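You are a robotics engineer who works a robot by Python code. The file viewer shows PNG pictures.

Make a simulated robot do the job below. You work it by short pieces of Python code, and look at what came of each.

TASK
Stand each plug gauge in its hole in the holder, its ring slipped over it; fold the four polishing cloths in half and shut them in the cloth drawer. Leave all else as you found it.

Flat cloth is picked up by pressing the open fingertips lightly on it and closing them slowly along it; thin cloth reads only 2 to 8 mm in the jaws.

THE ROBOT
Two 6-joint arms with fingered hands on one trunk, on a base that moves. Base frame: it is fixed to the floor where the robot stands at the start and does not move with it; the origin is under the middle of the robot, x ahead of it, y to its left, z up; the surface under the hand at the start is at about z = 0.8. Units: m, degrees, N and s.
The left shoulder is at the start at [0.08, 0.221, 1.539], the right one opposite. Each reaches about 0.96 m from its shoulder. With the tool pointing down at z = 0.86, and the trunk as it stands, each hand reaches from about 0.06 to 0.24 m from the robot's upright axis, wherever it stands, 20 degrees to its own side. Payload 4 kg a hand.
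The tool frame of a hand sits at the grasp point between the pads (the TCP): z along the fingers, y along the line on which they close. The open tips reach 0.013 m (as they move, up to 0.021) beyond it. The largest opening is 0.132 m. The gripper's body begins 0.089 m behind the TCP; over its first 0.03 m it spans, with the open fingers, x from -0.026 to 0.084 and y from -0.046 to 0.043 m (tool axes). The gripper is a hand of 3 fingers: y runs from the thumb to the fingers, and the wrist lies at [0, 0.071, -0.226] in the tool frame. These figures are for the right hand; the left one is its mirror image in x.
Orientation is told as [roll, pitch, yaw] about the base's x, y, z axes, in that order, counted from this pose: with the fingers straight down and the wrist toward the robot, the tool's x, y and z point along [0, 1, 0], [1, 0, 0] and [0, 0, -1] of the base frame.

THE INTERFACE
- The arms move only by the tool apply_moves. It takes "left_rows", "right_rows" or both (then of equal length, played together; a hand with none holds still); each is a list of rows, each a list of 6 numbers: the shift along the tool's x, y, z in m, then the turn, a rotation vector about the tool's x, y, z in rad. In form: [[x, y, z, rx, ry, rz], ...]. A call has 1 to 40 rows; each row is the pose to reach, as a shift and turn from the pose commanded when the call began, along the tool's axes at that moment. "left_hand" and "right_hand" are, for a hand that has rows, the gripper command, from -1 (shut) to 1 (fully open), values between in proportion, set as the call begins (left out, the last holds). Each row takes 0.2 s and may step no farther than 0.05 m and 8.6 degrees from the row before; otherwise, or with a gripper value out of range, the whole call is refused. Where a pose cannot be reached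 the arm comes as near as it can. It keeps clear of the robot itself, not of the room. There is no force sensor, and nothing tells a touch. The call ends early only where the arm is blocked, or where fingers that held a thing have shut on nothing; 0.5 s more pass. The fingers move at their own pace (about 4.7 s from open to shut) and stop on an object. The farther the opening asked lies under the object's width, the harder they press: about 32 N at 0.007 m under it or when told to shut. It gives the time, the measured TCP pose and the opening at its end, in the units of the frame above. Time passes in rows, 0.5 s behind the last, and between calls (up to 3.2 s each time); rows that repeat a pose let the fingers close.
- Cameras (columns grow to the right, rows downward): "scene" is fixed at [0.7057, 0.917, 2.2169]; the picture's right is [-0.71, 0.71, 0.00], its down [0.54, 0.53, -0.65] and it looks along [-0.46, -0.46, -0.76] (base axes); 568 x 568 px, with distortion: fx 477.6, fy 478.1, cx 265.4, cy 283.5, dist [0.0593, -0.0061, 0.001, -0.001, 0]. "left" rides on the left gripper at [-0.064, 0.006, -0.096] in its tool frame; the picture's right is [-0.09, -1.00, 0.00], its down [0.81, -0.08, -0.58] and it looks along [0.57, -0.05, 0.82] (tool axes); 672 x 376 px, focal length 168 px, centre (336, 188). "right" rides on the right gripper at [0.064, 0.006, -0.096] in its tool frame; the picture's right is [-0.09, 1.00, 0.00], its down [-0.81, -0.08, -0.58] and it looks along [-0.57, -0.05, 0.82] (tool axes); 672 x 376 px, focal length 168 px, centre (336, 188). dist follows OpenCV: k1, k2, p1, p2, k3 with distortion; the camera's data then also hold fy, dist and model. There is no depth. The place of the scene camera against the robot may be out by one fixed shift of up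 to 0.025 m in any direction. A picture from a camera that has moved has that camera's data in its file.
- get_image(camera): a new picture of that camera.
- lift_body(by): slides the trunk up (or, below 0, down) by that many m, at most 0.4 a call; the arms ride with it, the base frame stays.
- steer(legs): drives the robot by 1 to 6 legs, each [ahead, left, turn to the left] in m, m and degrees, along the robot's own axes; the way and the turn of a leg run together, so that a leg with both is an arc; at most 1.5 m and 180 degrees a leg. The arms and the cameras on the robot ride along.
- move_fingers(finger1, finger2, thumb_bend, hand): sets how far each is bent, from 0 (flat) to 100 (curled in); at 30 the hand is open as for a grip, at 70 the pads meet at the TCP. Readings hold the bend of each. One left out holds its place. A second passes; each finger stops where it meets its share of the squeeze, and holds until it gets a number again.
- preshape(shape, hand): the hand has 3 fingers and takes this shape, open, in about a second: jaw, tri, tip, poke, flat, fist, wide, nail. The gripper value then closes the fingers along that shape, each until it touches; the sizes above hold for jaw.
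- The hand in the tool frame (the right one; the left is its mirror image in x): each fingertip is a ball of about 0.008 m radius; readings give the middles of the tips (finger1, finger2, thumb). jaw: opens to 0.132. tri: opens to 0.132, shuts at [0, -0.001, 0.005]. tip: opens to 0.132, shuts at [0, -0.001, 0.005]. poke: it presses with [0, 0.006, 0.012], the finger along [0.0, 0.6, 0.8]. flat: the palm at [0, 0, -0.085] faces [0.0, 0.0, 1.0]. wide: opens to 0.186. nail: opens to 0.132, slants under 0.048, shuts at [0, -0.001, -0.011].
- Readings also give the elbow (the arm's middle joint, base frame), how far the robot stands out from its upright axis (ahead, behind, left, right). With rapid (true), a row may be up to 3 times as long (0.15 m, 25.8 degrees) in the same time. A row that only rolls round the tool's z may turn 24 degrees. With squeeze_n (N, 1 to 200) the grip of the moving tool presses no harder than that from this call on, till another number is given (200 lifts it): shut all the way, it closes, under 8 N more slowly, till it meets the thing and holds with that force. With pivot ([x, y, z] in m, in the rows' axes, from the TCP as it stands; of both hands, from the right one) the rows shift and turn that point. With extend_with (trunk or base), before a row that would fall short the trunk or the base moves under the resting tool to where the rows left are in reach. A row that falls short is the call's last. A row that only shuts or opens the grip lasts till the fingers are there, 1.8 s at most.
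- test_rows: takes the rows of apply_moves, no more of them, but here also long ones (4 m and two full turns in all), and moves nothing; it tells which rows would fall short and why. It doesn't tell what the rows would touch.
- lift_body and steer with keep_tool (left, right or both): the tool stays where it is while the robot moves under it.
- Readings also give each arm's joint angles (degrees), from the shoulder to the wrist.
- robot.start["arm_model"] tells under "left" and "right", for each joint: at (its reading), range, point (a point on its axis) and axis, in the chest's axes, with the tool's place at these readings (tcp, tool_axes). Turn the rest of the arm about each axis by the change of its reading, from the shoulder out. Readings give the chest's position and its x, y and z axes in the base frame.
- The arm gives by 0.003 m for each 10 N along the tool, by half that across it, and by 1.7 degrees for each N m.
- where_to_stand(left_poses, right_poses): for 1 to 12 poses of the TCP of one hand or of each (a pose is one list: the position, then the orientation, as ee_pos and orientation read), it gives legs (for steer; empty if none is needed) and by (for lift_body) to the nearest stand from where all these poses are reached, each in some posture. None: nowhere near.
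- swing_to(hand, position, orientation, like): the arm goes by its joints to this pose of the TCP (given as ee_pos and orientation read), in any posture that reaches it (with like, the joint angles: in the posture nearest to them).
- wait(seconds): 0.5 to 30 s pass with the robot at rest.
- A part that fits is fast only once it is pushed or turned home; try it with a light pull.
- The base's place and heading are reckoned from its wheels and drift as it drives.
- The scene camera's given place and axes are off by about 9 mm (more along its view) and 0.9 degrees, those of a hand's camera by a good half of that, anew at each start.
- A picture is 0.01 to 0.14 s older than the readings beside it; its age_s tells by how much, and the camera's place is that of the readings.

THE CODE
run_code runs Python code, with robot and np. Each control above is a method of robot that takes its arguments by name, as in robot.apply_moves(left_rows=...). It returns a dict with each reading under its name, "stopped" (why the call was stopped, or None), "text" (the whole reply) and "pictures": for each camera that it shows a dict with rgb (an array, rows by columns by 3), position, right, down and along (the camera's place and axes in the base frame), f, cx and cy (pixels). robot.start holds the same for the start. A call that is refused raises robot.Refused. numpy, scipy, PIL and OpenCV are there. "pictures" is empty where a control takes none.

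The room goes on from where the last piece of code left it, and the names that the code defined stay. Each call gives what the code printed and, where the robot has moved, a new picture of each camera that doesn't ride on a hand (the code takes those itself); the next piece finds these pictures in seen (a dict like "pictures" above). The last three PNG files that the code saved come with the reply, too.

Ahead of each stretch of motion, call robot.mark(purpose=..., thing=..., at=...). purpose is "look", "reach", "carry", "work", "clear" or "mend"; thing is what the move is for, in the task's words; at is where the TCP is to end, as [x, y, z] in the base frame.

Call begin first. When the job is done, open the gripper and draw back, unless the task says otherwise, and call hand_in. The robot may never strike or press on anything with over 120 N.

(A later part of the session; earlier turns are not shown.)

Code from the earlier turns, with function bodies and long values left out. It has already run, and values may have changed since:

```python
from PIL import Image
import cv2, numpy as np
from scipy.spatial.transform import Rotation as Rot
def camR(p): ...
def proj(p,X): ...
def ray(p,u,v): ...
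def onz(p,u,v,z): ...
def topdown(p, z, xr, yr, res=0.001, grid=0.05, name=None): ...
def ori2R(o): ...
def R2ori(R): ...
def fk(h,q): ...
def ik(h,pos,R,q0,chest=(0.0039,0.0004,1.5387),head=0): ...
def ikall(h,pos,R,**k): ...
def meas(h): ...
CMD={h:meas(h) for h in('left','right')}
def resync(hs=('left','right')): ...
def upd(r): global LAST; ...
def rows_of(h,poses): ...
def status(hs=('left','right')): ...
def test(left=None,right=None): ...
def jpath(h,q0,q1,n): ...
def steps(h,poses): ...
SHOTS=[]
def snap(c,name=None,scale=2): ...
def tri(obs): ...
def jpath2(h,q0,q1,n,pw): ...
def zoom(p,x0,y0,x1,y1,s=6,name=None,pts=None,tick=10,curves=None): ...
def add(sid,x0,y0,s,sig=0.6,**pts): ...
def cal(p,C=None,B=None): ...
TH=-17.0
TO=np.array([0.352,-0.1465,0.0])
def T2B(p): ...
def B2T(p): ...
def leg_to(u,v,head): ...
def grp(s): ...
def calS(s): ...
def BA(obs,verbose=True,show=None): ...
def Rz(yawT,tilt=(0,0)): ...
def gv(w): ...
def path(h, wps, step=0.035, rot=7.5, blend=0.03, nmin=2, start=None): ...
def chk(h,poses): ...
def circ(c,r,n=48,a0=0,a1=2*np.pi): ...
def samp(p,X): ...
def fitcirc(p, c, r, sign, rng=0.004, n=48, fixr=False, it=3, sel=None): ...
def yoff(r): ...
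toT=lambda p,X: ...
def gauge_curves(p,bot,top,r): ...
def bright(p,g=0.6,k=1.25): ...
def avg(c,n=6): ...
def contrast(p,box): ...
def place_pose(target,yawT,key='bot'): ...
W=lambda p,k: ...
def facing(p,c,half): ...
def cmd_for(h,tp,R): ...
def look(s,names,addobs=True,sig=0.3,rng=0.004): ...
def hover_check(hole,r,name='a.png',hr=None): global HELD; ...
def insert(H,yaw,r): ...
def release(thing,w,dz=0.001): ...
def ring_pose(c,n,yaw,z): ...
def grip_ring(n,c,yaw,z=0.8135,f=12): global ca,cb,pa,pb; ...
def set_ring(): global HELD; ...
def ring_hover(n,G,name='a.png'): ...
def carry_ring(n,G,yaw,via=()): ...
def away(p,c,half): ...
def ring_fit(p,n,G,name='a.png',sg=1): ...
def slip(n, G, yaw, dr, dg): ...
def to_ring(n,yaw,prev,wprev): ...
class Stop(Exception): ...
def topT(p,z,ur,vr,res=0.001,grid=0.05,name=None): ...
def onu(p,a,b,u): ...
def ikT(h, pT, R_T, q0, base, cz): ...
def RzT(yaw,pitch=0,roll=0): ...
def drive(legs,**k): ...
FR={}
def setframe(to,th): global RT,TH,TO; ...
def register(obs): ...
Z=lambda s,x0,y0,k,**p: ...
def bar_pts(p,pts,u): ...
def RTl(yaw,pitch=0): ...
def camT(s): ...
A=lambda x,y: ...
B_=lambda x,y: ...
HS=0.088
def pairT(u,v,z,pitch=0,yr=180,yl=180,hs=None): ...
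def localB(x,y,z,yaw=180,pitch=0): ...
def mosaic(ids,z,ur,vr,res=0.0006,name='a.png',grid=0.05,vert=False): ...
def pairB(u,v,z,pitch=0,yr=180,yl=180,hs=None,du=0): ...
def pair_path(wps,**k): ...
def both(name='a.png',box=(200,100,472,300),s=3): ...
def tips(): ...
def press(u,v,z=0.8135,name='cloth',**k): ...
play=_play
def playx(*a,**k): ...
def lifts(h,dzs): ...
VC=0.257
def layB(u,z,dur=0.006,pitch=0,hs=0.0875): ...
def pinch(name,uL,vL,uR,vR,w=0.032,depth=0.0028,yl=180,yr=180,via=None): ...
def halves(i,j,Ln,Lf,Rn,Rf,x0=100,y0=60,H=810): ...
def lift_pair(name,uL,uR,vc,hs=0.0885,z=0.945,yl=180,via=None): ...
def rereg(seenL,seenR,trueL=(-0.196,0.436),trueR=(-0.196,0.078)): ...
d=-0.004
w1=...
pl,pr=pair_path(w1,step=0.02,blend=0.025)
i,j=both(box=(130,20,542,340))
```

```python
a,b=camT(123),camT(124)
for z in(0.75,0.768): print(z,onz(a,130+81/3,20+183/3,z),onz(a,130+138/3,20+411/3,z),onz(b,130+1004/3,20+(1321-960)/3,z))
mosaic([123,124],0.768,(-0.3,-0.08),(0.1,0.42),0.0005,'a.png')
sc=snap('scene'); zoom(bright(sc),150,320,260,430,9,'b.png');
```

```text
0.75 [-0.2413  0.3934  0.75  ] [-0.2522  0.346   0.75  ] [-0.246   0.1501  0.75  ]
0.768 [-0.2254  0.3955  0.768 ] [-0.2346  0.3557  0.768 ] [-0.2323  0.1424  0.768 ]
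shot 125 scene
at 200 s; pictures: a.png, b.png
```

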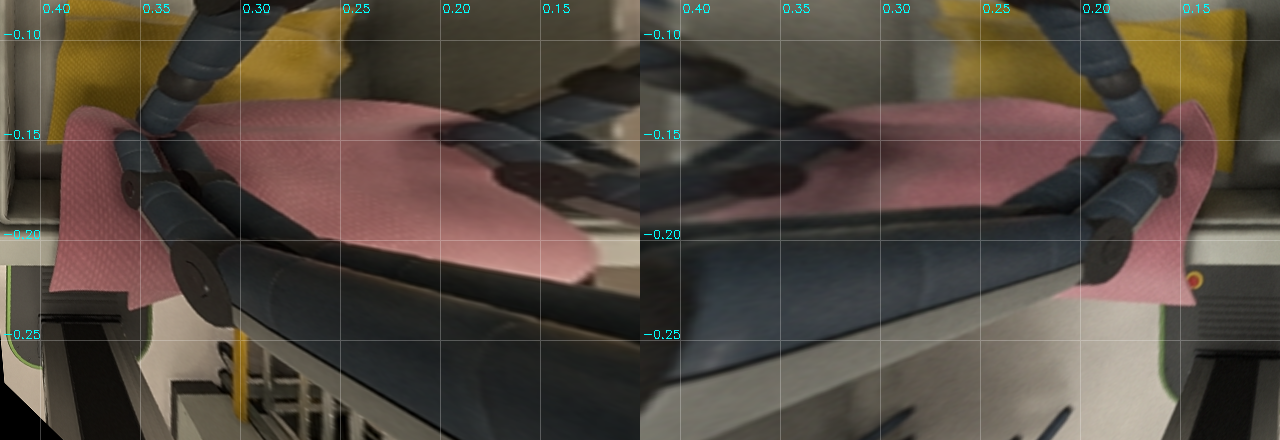

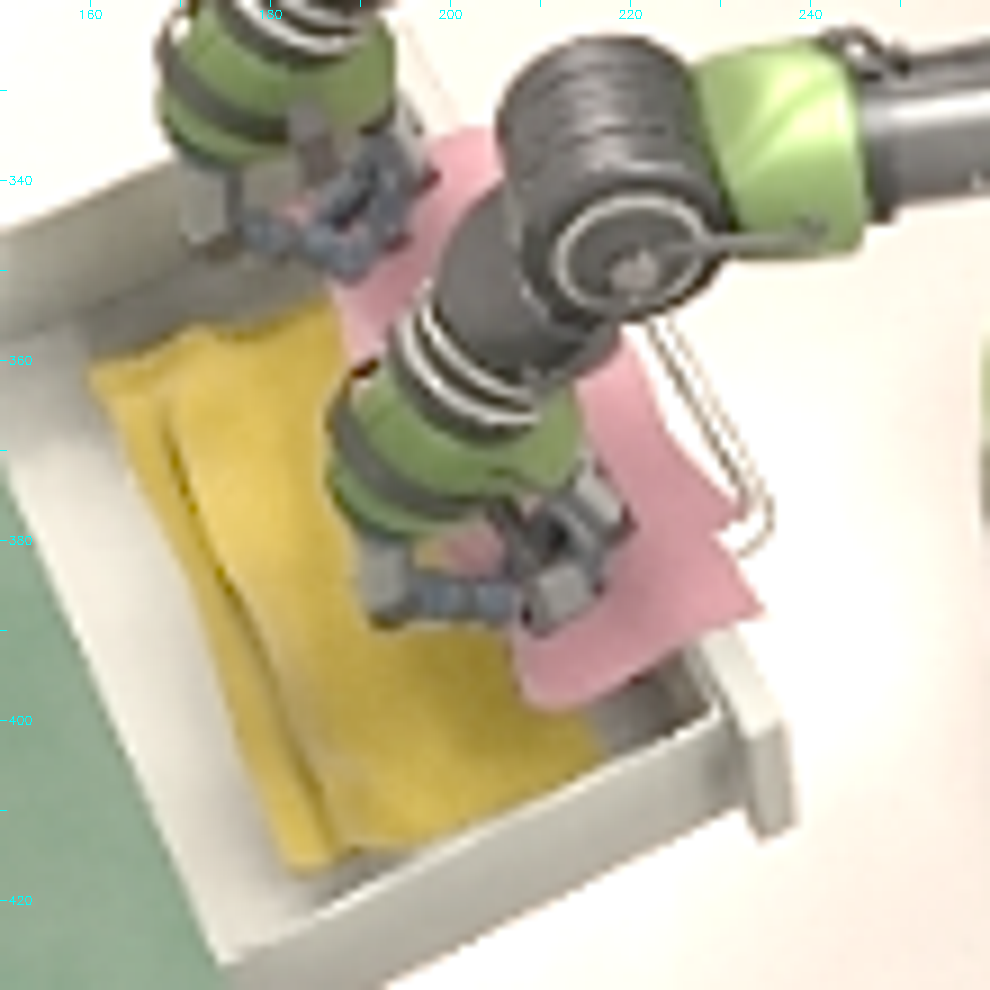

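```python
import inspect
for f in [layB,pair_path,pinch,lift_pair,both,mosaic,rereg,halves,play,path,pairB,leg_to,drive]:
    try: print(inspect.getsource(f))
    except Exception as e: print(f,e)
print(both('pinkhang'))
```

```text
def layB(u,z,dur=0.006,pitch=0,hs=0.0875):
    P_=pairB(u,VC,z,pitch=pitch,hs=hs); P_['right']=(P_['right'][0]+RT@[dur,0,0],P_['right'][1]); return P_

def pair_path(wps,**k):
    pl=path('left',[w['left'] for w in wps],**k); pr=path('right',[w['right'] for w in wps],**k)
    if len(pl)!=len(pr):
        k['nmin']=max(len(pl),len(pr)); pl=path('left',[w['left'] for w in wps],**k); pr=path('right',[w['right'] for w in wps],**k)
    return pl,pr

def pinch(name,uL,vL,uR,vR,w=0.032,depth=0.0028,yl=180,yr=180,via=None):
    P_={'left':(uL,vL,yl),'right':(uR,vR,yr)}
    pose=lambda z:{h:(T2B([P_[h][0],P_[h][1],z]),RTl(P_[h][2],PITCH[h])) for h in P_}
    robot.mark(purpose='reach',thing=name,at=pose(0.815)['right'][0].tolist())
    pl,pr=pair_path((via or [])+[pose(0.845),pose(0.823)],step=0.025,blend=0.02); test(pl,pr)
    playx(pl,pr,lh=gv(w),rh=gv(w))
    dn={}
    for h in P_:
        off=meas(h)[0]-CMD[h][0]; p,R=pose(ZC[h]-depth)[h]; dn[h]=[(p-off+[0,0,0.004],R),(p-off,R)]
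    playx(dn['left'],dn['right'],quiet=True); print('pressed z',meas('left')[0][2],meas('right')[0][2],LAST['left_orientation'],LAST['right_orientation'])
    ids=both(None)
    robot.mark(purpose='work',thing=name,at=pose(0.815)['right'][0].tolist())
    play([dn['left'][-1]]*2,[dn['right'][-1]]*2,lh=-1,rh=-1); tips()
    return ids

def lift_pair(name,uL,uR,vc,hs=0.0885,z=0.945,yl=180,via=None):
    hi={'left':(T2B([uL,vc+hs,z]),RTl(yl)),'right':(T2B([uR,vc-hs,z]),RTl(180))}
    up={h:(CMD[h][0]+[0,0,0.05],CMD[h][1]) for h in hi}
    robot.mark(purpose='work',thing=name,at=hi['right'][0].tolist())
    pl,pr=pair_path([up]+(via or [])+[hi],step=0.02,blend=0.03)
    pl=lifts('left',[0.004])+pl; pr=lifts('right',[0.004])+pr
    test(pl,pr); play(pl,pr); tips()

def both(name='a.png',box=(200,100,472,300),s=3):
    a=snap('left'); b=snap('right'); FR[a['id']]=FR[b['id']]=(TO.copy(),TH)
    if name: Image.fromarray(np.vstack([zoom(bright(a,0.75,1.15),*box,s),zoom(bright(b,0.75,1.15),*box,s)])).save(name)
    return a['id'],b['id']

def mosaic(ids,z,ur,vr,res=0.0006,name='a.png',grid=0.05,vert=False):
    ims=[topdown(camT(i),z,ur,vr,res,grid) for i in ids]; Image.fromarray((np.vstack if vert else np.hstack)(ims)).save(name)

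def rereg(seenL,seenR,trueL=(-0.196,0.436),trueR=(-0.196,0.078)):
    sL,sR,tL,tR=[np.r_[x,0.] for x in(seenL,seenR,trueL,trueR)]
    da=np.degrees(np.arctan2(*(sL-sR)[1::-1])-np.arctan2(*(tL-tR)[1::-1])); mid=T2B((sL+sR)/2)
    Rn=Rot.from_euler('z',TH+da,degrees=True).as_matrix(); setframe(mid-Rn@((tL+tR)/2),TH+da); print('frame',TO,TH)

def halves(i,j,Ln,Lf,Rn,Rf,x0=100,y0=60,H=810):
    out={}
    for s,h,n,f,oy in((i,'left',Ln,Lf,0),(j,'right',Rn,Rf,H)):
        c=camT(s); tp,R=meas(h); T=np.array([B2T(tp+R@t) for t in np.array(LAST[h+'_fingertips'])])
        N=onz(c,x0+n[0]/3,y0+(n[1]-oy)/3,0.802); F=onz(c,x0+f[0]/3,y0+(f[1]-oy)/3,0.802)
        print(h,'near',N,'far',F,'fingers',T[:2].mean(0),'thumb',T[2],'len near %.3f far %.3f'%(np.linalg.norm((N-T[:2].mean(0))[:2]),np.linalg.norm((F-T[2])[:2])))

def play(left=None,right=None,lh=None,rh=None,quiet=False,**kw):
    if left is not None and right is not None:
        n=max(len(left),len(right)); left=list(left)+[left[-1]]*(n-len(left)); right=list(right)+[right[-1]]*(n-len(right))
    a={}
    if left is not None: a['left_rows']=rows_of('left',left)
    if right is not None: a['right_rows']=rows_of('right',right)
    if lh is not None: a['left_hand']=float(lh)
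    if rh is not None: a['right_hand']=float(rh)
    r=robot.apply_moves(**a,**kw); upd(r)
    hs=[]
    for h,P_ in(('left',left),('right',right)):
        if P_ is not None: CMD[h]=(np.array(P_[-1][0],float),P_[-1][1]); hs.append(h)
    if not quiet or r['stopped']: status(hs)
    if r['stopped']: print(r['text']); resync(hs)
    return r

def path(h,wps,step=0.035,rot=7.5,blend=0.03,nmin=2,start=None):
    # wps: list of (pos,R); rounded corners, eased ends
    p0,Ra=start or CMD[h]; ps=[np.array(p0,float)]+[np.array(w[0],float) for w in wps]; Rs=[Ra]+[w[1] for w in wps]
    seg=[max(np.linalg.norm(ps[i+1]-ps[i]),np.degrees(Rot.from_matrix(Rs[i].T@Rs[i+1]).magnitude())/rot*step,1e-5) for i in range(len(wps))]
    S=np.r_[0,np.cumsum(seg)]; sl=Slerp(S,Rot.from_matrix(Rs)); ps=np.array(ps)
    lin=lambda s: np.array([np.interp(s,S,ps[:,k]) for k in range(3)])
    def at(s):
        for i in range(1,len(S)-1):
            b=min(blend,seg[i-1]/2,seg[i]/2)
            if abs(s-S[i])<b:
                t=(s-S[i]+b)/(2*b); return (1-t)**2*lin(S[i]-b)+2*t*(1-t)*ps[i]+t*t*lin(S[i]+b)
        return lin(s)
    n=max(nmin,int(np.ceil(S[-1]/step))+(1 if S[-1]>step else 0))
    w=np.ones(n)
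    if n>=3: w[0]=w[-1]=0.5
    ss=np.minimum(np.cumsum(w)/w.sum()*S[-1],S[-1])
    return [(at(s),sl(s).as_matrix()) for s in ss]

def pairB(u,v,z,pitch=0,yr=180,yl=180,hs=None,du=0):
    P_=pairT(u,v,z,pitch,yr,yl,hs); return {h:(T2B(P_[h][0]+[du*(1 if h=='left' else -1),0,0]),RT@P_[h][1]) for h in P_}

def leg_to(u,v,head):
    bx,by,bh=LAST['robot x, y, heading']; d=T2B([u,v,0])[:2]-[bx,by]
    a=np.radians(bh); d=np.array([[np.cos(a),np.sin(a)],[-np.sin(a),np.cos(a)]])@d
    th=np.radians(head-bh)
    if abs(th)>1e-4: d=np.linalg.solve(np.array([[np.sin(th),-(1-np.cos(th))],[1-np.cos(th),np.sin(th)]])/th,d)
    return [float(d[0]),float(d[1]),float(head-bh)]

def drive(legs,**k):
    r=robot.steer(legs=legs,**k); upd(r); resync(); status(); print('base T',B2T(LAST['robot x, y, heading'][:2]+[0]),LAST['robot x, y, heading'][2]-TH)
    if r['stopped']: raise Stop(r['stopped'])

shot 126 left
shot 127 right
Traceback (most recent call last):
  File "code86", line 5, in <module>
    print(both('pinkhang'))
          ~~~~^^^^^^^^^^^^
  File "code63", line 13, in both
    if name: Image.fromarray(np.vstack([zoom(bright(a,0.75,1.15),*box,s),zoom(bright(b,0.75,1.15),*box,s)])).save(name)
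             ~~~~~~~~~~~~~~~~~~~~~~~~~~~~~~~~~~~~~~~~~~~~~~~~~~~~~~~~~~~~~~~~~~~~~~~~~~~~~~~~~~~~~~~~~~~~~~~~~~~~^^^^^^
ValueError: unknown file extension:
at 200 s; pictures: none, as the robot has not moved
```

```python
i,j=both('a.png',box=(100,60,572,330),s=2)
mosaic([i,j],0.77,(-0.32,0.03),(0.05,0.47),0.0006,'b.png')
s=snap('scene','c.png')
tips(); print(B2T(meas('left')[0]),B2T(meas('right')[0]))
```

```text
shot 128 left
shot 129 right
shot 130 scene
L [[-0.012, 0.0167, 0.0038], [0.0122, 0.0158, 0.0041], [0.0001, 0.0022, 0.0016]] R [[0.0117, 0.0102, 0.0026], [-0.0122, 0.008, 0.0035], [-0.0001, 0.0008, 0.0013]]
[-0.1351  0.3447  0.7717] [-0.1391  0.1702  0.7724]
at 200 s; pictures: a.png, b.png, c.png
```

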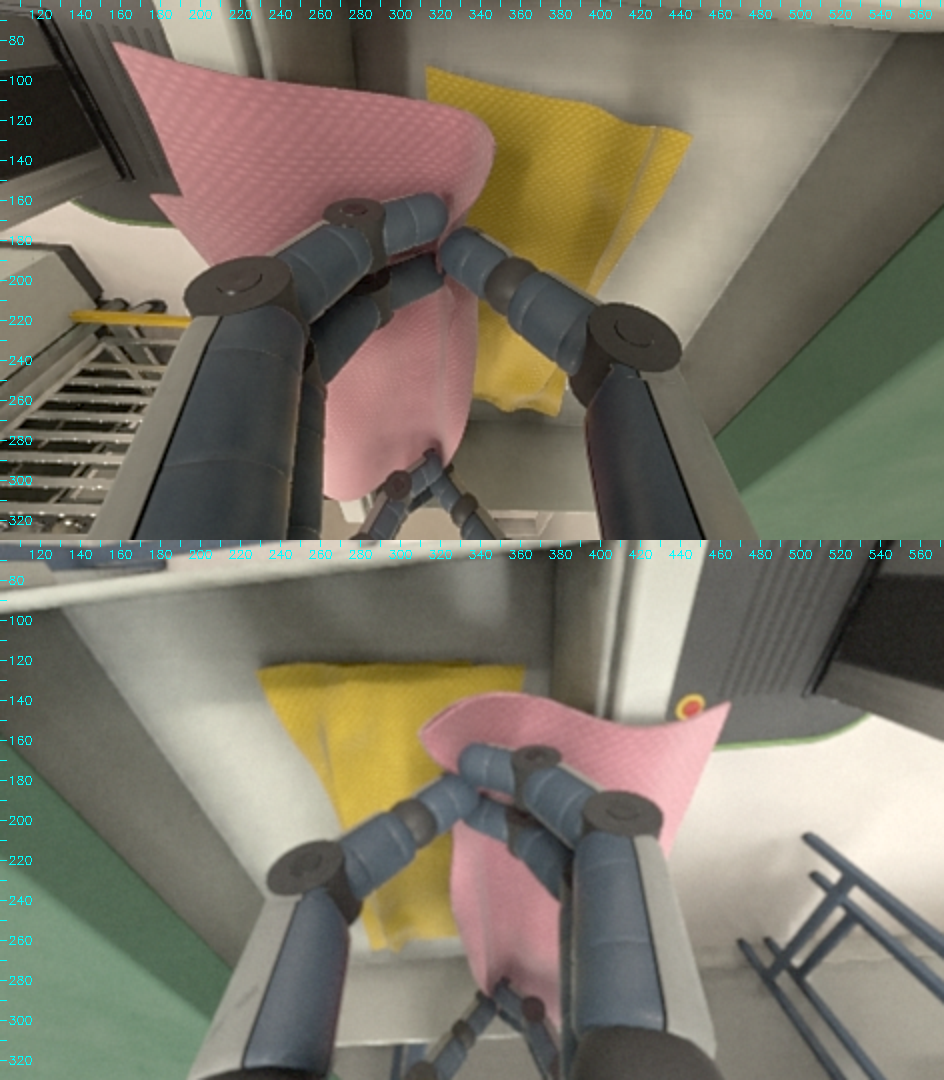

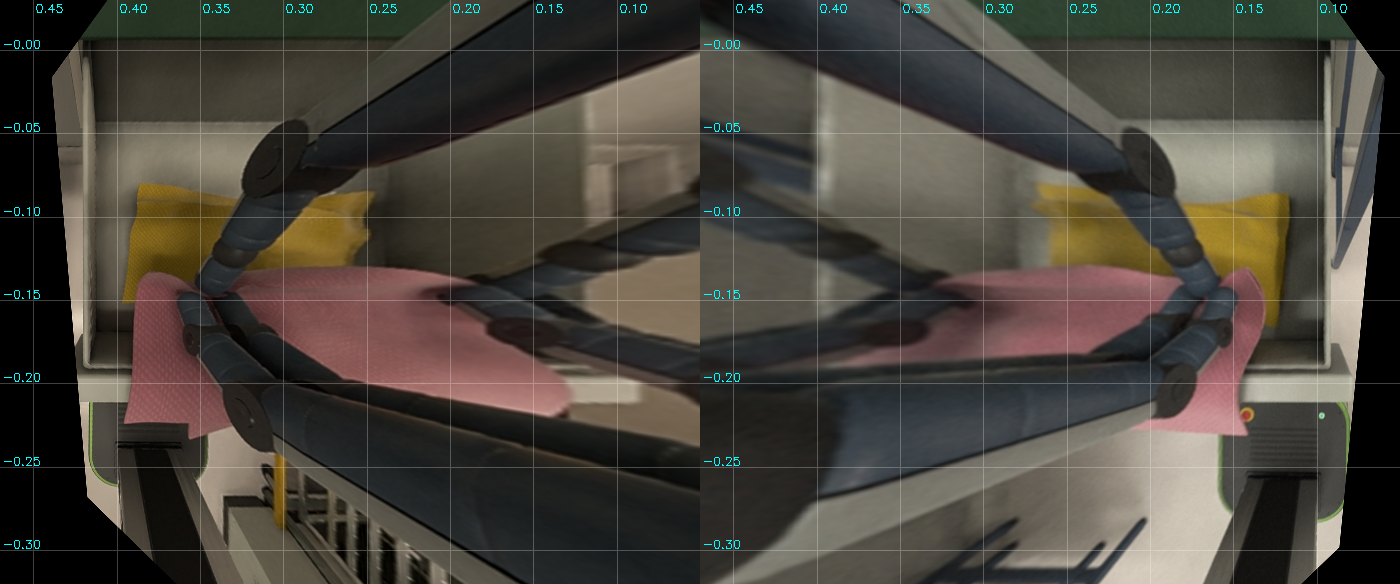

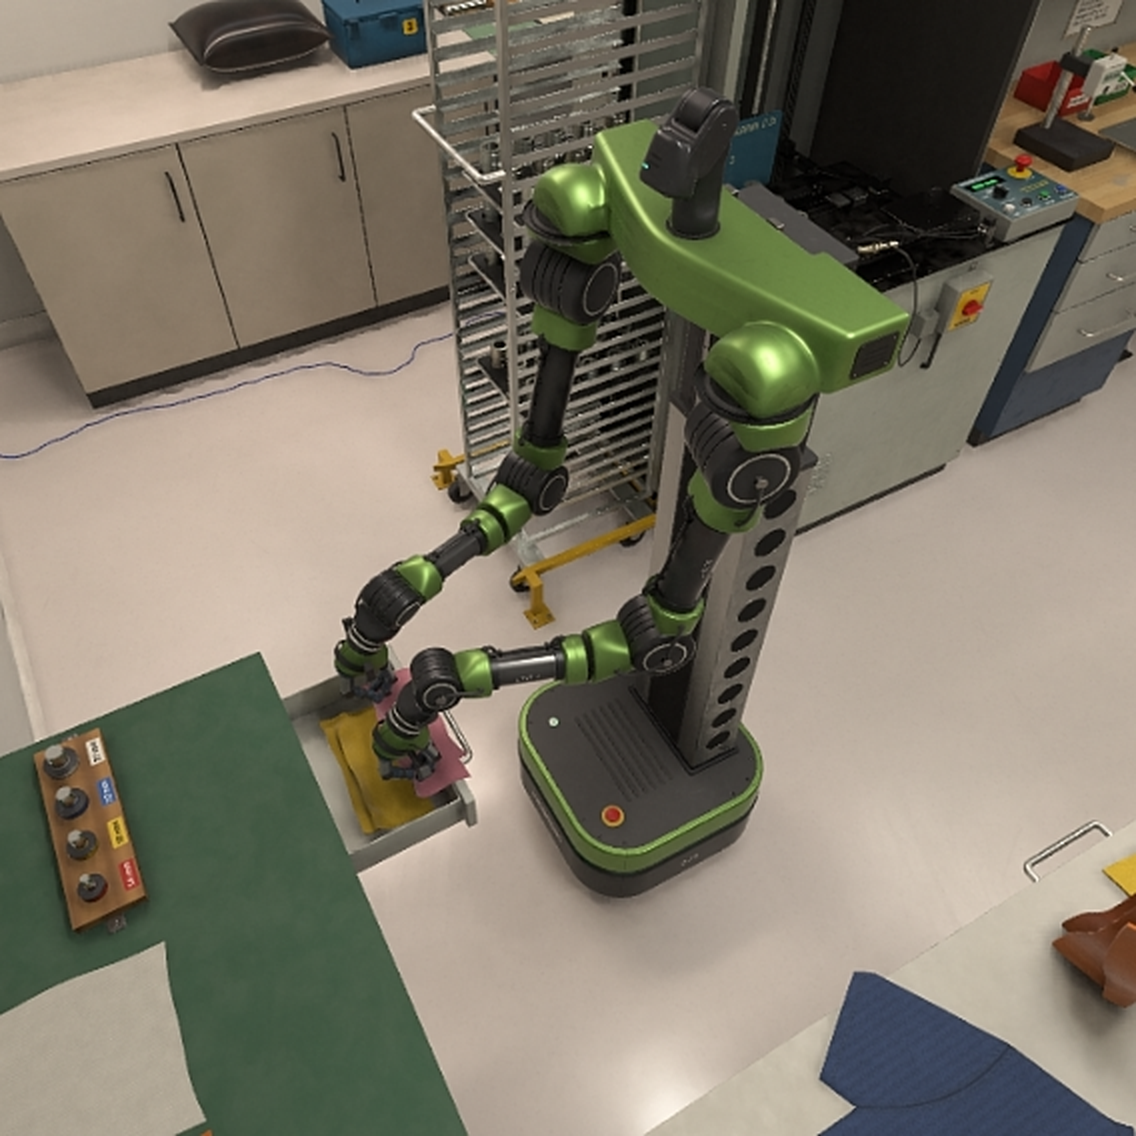

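```python
zoom(bright(SHOTS[130],0.8,1.1),150,320,260,430,9,'a.png')
zoom(bright(SHOTS[128],0.75,1.15),130,60,370,240,5,'b.png')
ids=[k for k in range(112,128) if SHOTS[k]['cam']!='scene']
for k in ids: print(k,SHOTS[k]['cam'],B2T(SHOTS[k]['tp']))
```

```text
113 left [0.1333 0.8685 0.8656]
114 right [0.1344 0.6928 0.8657]
115 left [0.1376 0.9094 0.8143]
116 right [0.133  0.7335 0.8146]
117 left [0.1371 0.909  0.8129]
118 right [0.1319 0.7349 0.8145]
119 left [0.1213 0.8992 0.9405]
120 right [0.1202 0.7248 0.9401]
121 left [-0.2414  0.3502  0.9405]
122 right [-0.2457  0.1759  0.9402]
123 left [-0.1351  0.3447  0.7717]
124 right [-0.1391  0.1702  0.7724]
126 left [-0.1351  0.3447  0.7717]
127 right [-0.1391  0.1702  0.7724]
at 200 s; pictures: a.png, b.png
```

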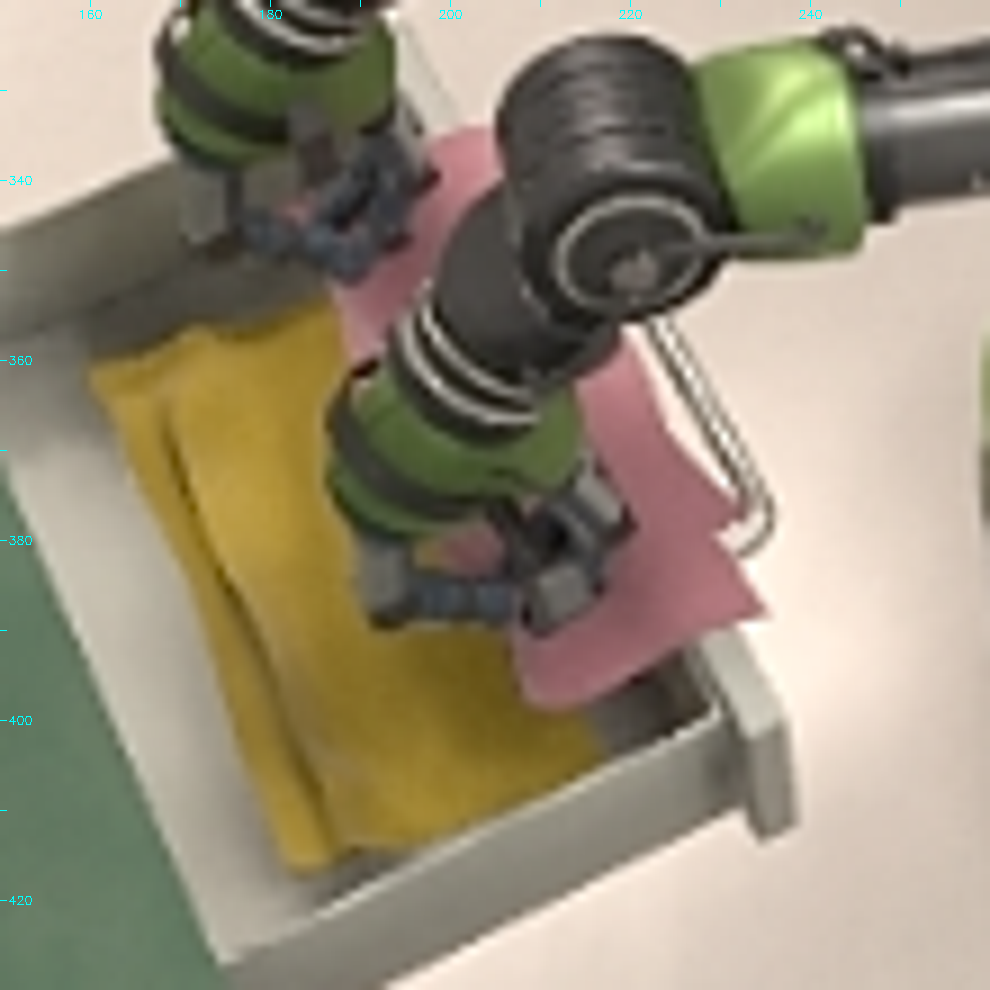

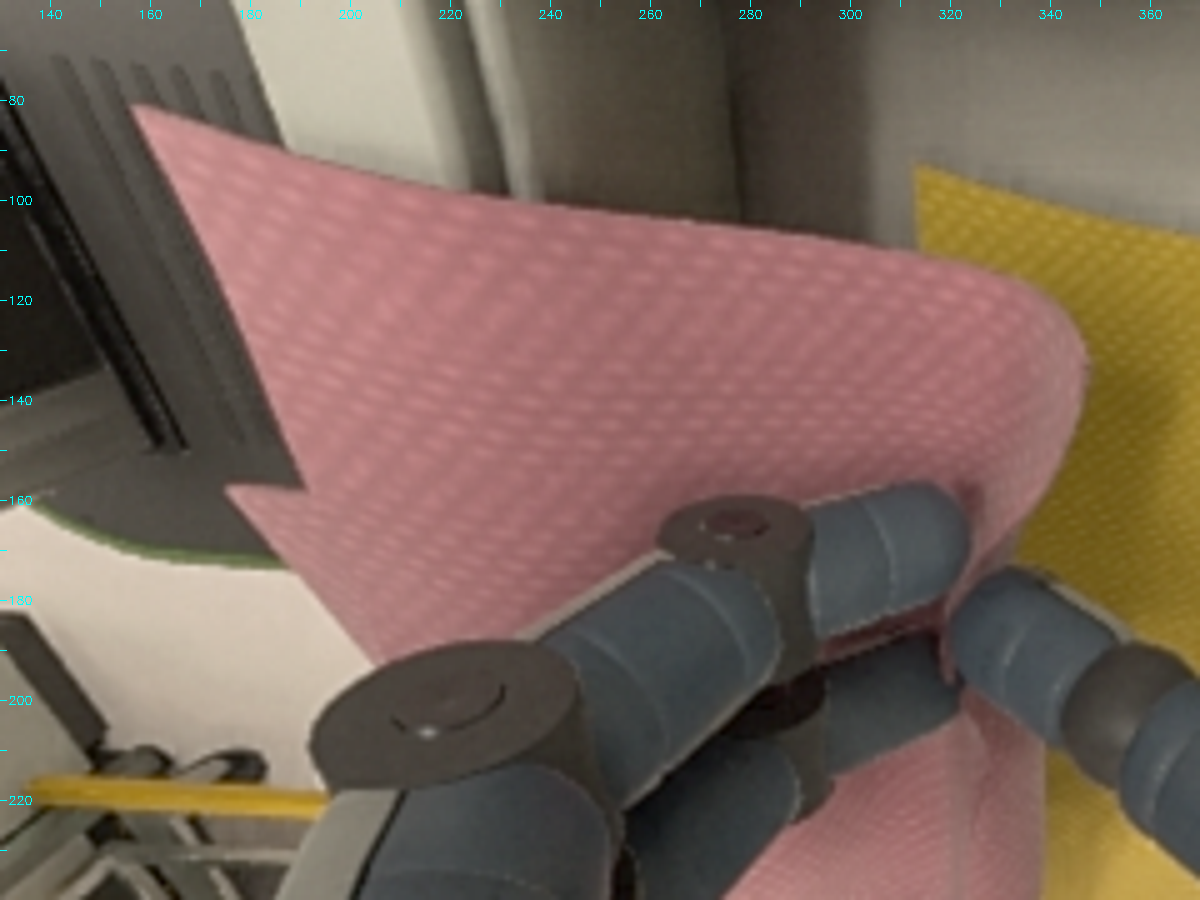

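```python
Image.fromarray(np.vstack([zoom(bright(SHOTS[k],0.7,1.2),230,90,450,290,4) for k in (121,122)])).save('a.png')
Image.fromarray(np.vstack([zoom(bright(SHOTS[k],0.7,1.2),230,90,450,290,4) for k in (119,120)])).save('b.png')
Image.fromarray(np.vstack([zoom(bright(SHOTS[k],0.7,1.2),100,60,572,330,2) for k in (117,118)])).save('c.png')
```

```text
at 200 s; pictures: a.png, b.png, c.png
```

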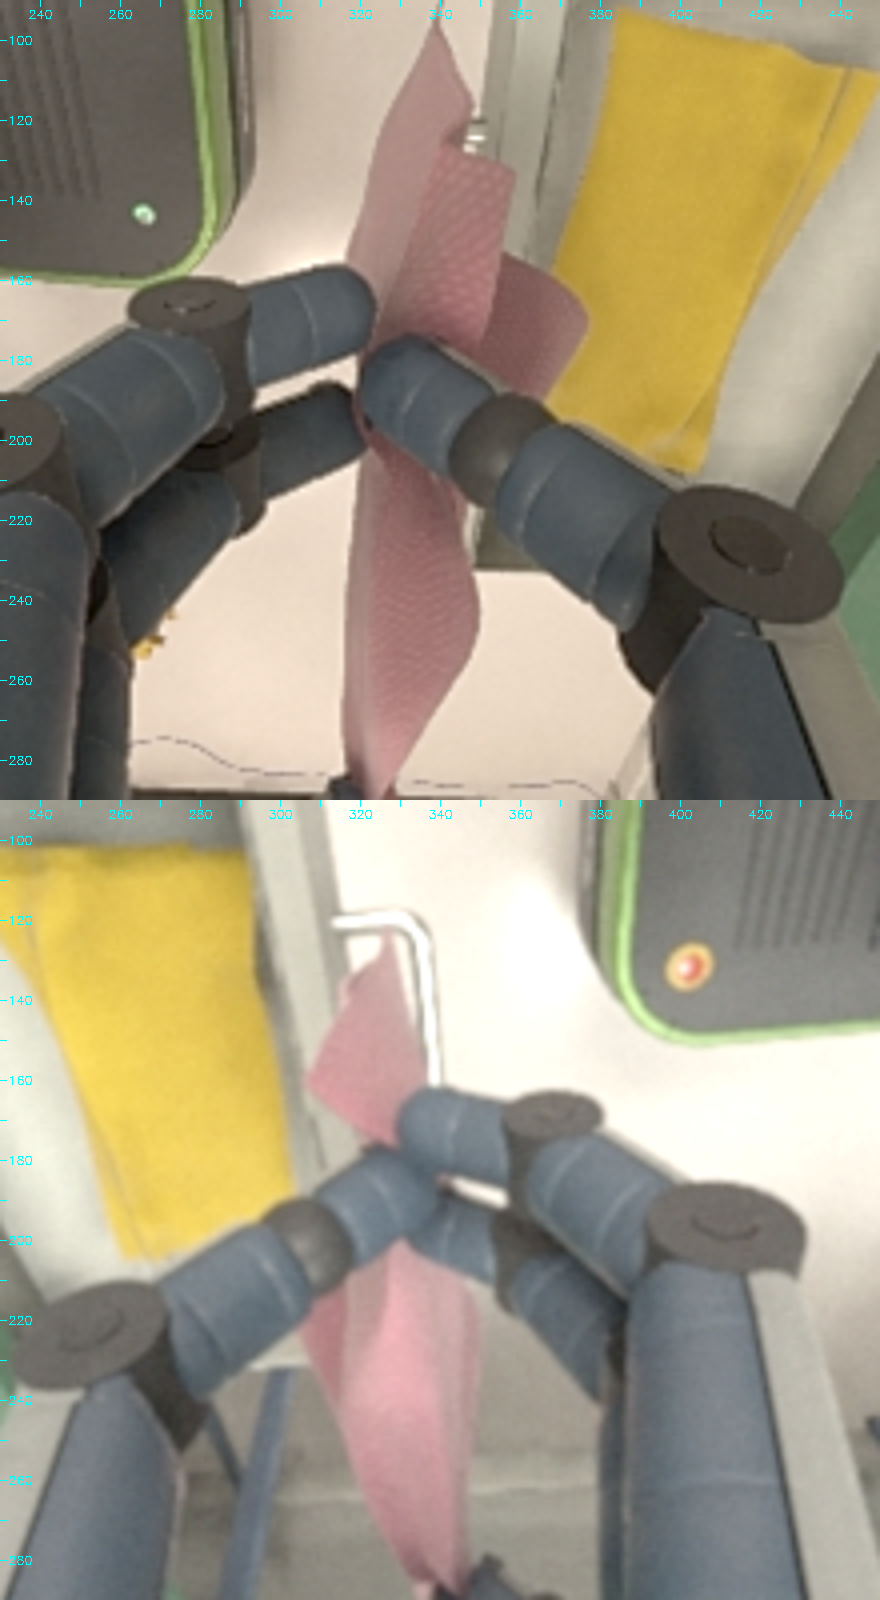

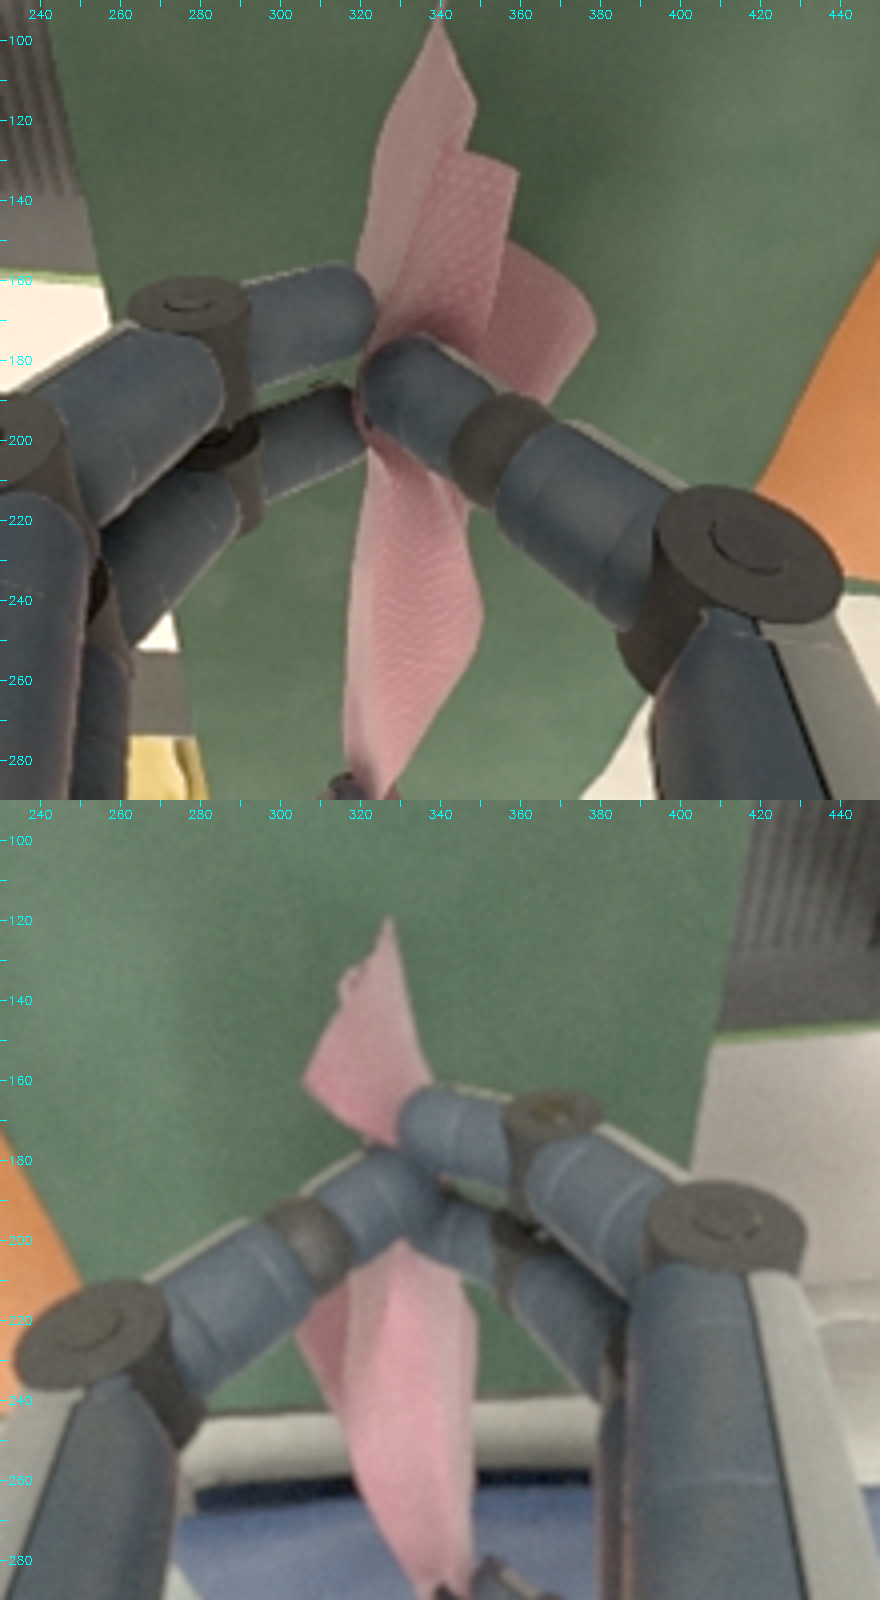

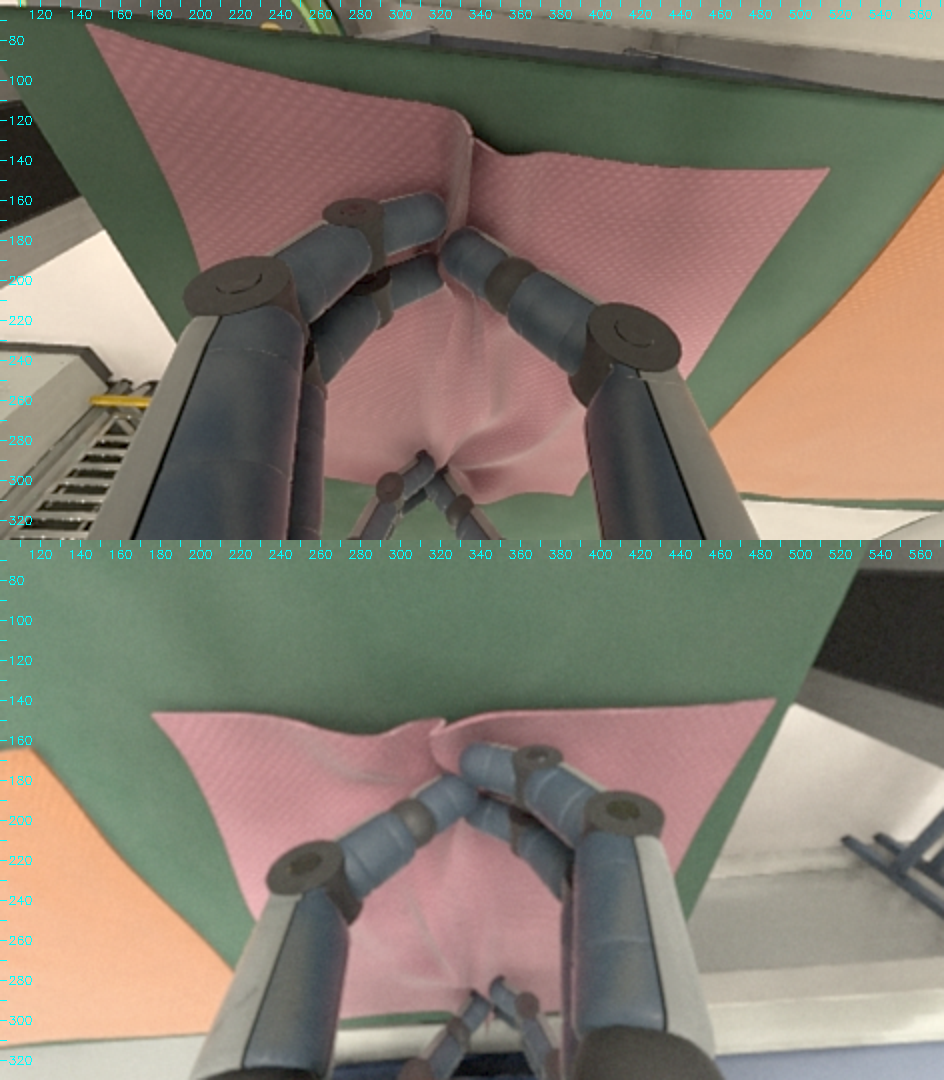

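```python
for k in range(84,113):
    p=SHOTS[k]
    if p['cam']!='scene':
        to,th=FR.get(k,(TO,TH)); R_=Rot.from_euler('z',th,degrees=True).as_matrix()
        print(k,p['cam'],R_.T@(p['tp']-to),round(p['w'],4))
    else: print(k,'scene')
```

```text
84 right [0.139  0.4635 0.8151] 0.048
85 left [0.1402 0.6395 0.8148] 0.035
86 right [0.1401 0.4636 0.8154] 0.0325
87 left [0.1402 0.6395 0.8148] 0.035
88 right [0.1401 0.4636 0.8154] 0.0325
89 left [0.1392 0.64   0.8197] 0.048
90 right [0.1406 0.4637 0.8149] 0.0105
91 left [0.1357 0.6356 0.8152] 0.0
92 right [0.1415 0.4636 0.8155] 0.0102
93 left [0.1259 0.6366 0.8214] 0.0493
94 right [0.1411 0.4635 0.8162] 0.0093
95 left [0.1252 0.6346 0.8132] 0.0124
96 right [0.1412 0.4636 0.8164] 0.0084
97 left [0.1253 0.634  0.8555] 0.0093
98 right [0.1403 0.4641 0.8584] 0.0071
99 left [0.1353 0.6386 0.9496] 0.0093
100 right [0.1416 0.4628 0.9505] 0.0065
101 scene
102 left [-0.1278  0.3468  0.9488] 0.0093
103 right [-0.1205  0.1709  0.9499] 0.0065
104 left [-0.1363  0.3432  0.7686] 0.0093
105 right [-0.1307  0.1677  0.769 ] 0.0065
106 left [-0.0769  0.3429  0.72  ] 0.0093
107 right [-0.0706  0.1682  0.7198] 0.0065
108 left [-0.0767  0.3428  0.7202] 0.0319
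109 right [-0.07    0.1682  0.7194] 0.0335
110 left [-0.1166  0.3426  0.866 ] 0.0319
111 right [-0.1163  0.1679  0.8651] 0.0325
112 scene
at 200 s; pictures: none, as the robot has not moved
```

```python
def sheet(ids,box,s,name):
    ims=[zoom(bright(SHOTS[k],0.7,1.2),*box,s) for k in ids]
    Image.fromarray(np.vstack([np.hstack(ims[k:k+2]) for k in range(0,len(ims),2)])).save(name)
sheet([102,103,104,105],(170,60,500,300),2,'a.png')
sheet([106,107,110,111],(150,40,520,300),2,'b.png')
```

```text
at 200 s; pictures: a.png, b.png
```

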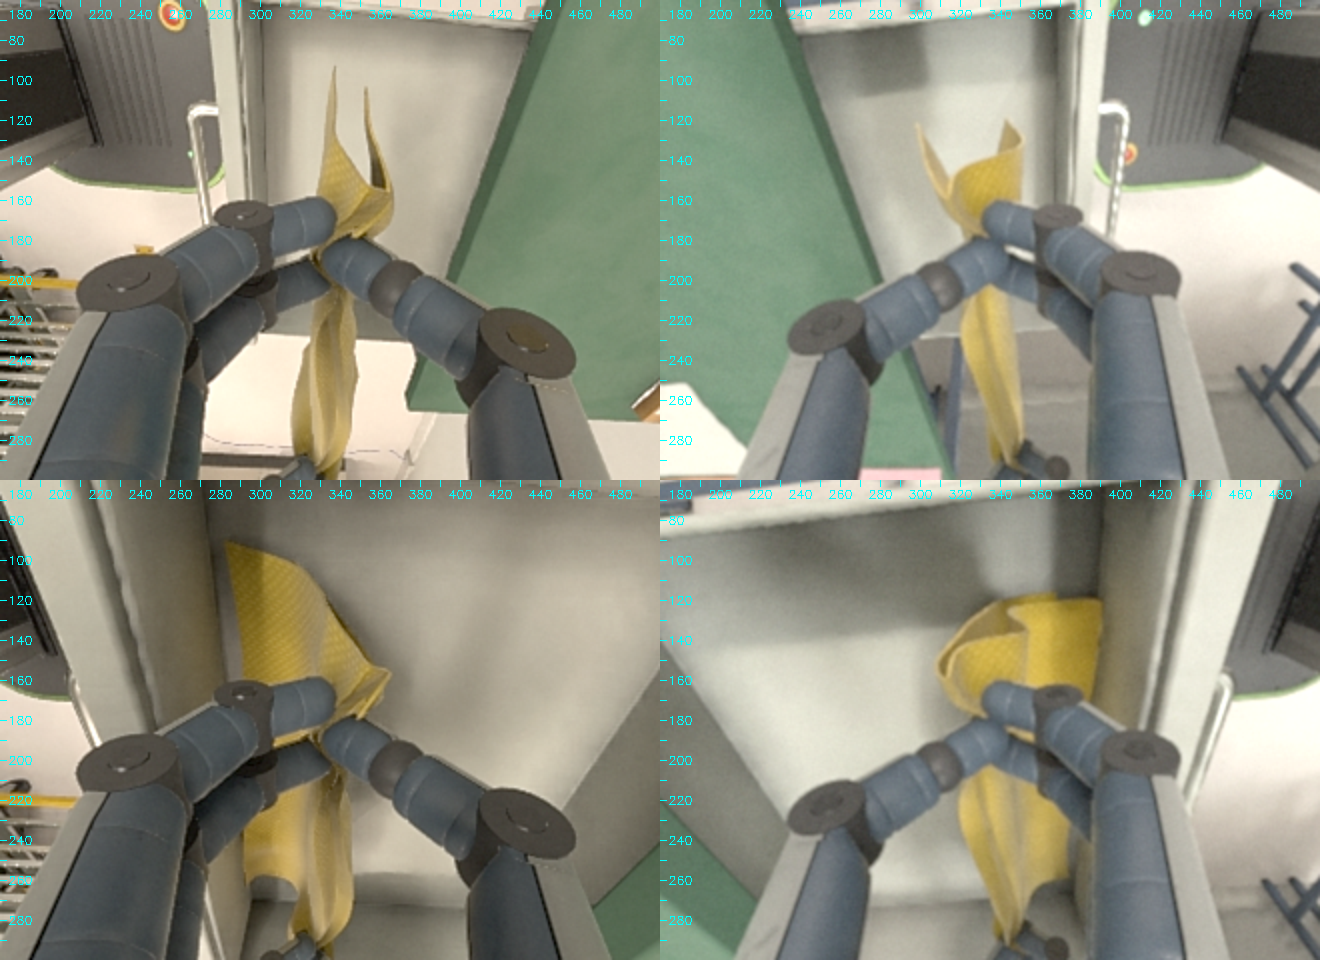

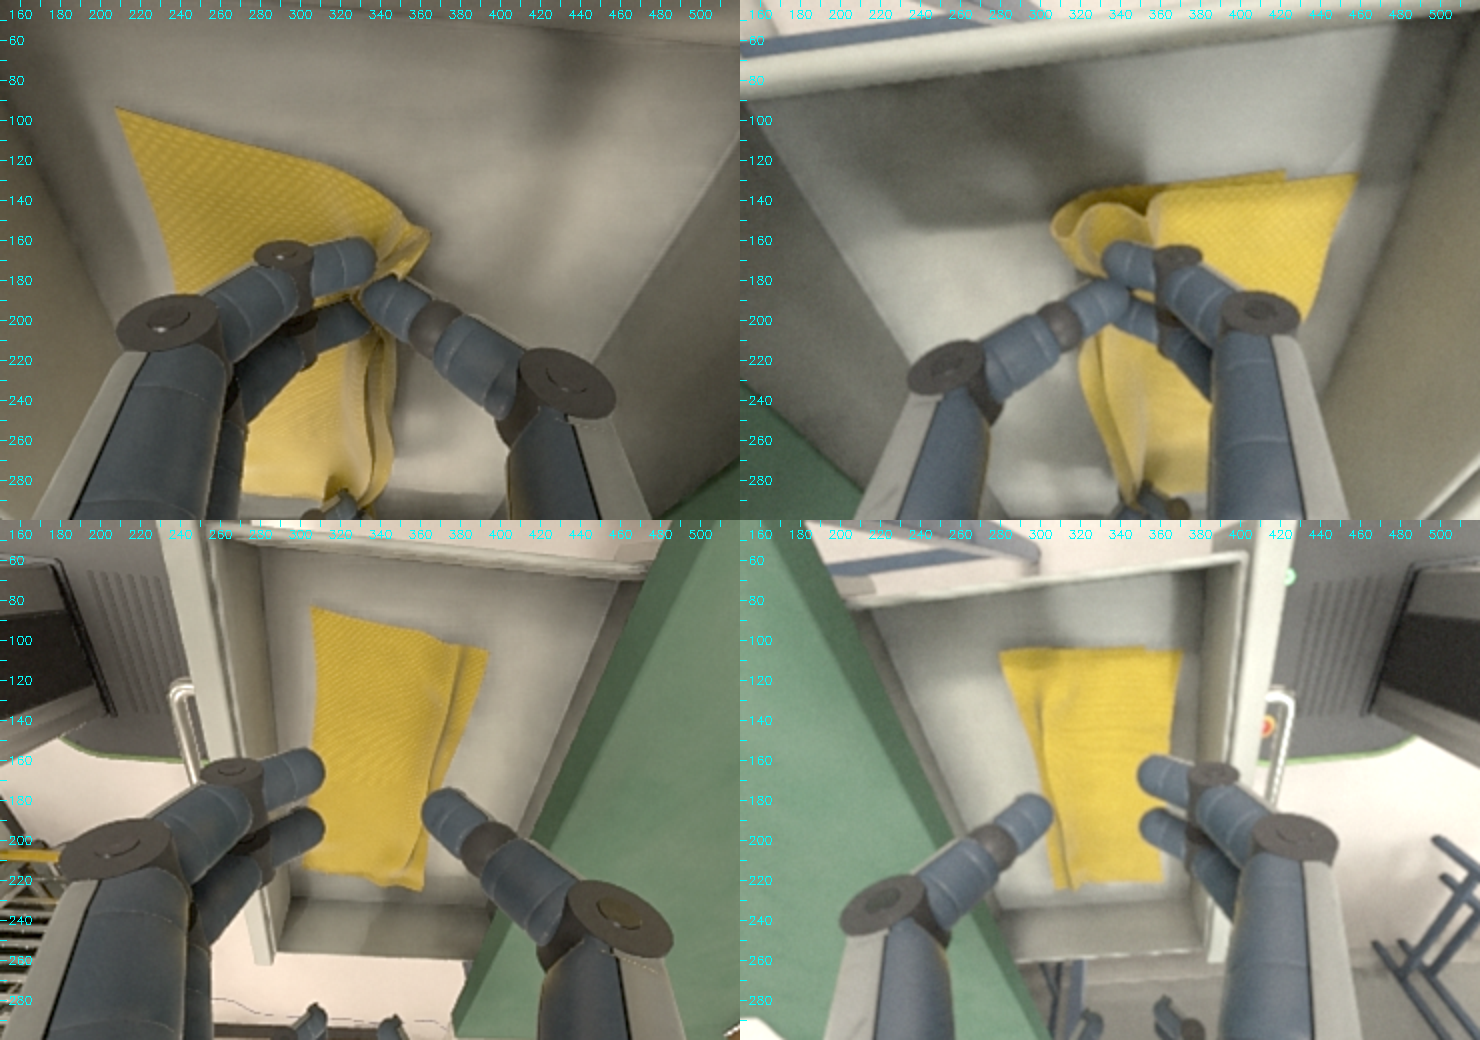

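```python
def layV(u,z,dv=0,d=-0.004,yl=180,yr=180,hs=0.0875):
    return {'left':(T2B([u,VC+dv+hs,z]),RTl(yl)),'right':(T2B([u+d,VC+dv-hs,z]),RTl(yr))}
print([np.round(layV(-0.135,0.772)[h][0]-CMD[h][0],4) for h in('left','right')],[np.degrees(Rot.from_matrix(layV(-0.135,0.772)[h][1].T@CMD[h][1]).magnitude()) for h in('left','right')])
w=layV(-0.128,0.768,-0.026,yl=166)
robot.mark(purpose='work',thing='pink polishing cloth',at=w['right'][0].tolist())
pl,pr=pair_path([w],step=0.010); test(pl,pr); play(pl,pr)
i,j=both('a.png',box=(100,60,572,330),s=2)
mosaic([i,j],0.77,(-0.32,0.03),(0.05,0.47),0.0006,'b.png'); tips()
```

```text
[array([0., 0., 0.]), array([ 0., -0.,  0.])] [np.float64(8.788991640115934e-15), np.float64(8.788991640115934e-15)]
left hand would fall short: row 4 (row 4: joint 6 at its end (1 is at the shoulder); short by 0.005 m and 4.0 degrees; no clear posture reaches the last pose from here; it does with the base 0.1 m ahead and 0.0 to the left; it does with the tool turned by [-15.0, -3.0, 0.0] degrees about the base axes; with extend_with the robot looks for a place from which the rows are in reach)
left fingertips at the last pose, as now bent (base frame): [[0.305, 0.201, 0.764], [0.292, 0.181, 0.764], [0.31, 0.183, 0.767]]
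right fingertips at the last pose, as now bent (base frame): [[0.24, 0.008, 0.765], [0.25, 0.03, 0.763], [0.254, 0.016, 0.766]]
left pos [0.3114 0.1852 0.7683] ori [0.1, 0.1, 151.4] w 0.0062 err(mm) [-0.5  3.6  0.3] q [-15.7, 8.2, 0.0, 86.0, -4.9, -54.2, -172.3]
right pos [0.2538 0.0186 0.7678] ori [-0.4, -0.1, 161.8] w 0.0028 err(mm) [ 0.6  1.9 -0.2] q [-17.7, 8.8, 0.0, 85.1, -12.7, -55.6, -159.6]
t 201.7 stopped None base [-0.2606, 0.284, -19.4] chest [-0.2546, 0.285, 1.3739]
shot 131 left
shot 132 right
L [[-0.012, 0.0167, 0.0038], [0.0122, 0.0158, 0.0041], [0.0001, 0.0022, 0.0016]] R [[0.0117, 0.0102, 0.0026], [-0.0122, 0.008, 0.0035], [-0.0001, 0.0008, 0.0013]]
at 202 s; pictures: scene, a.png, b.png
```

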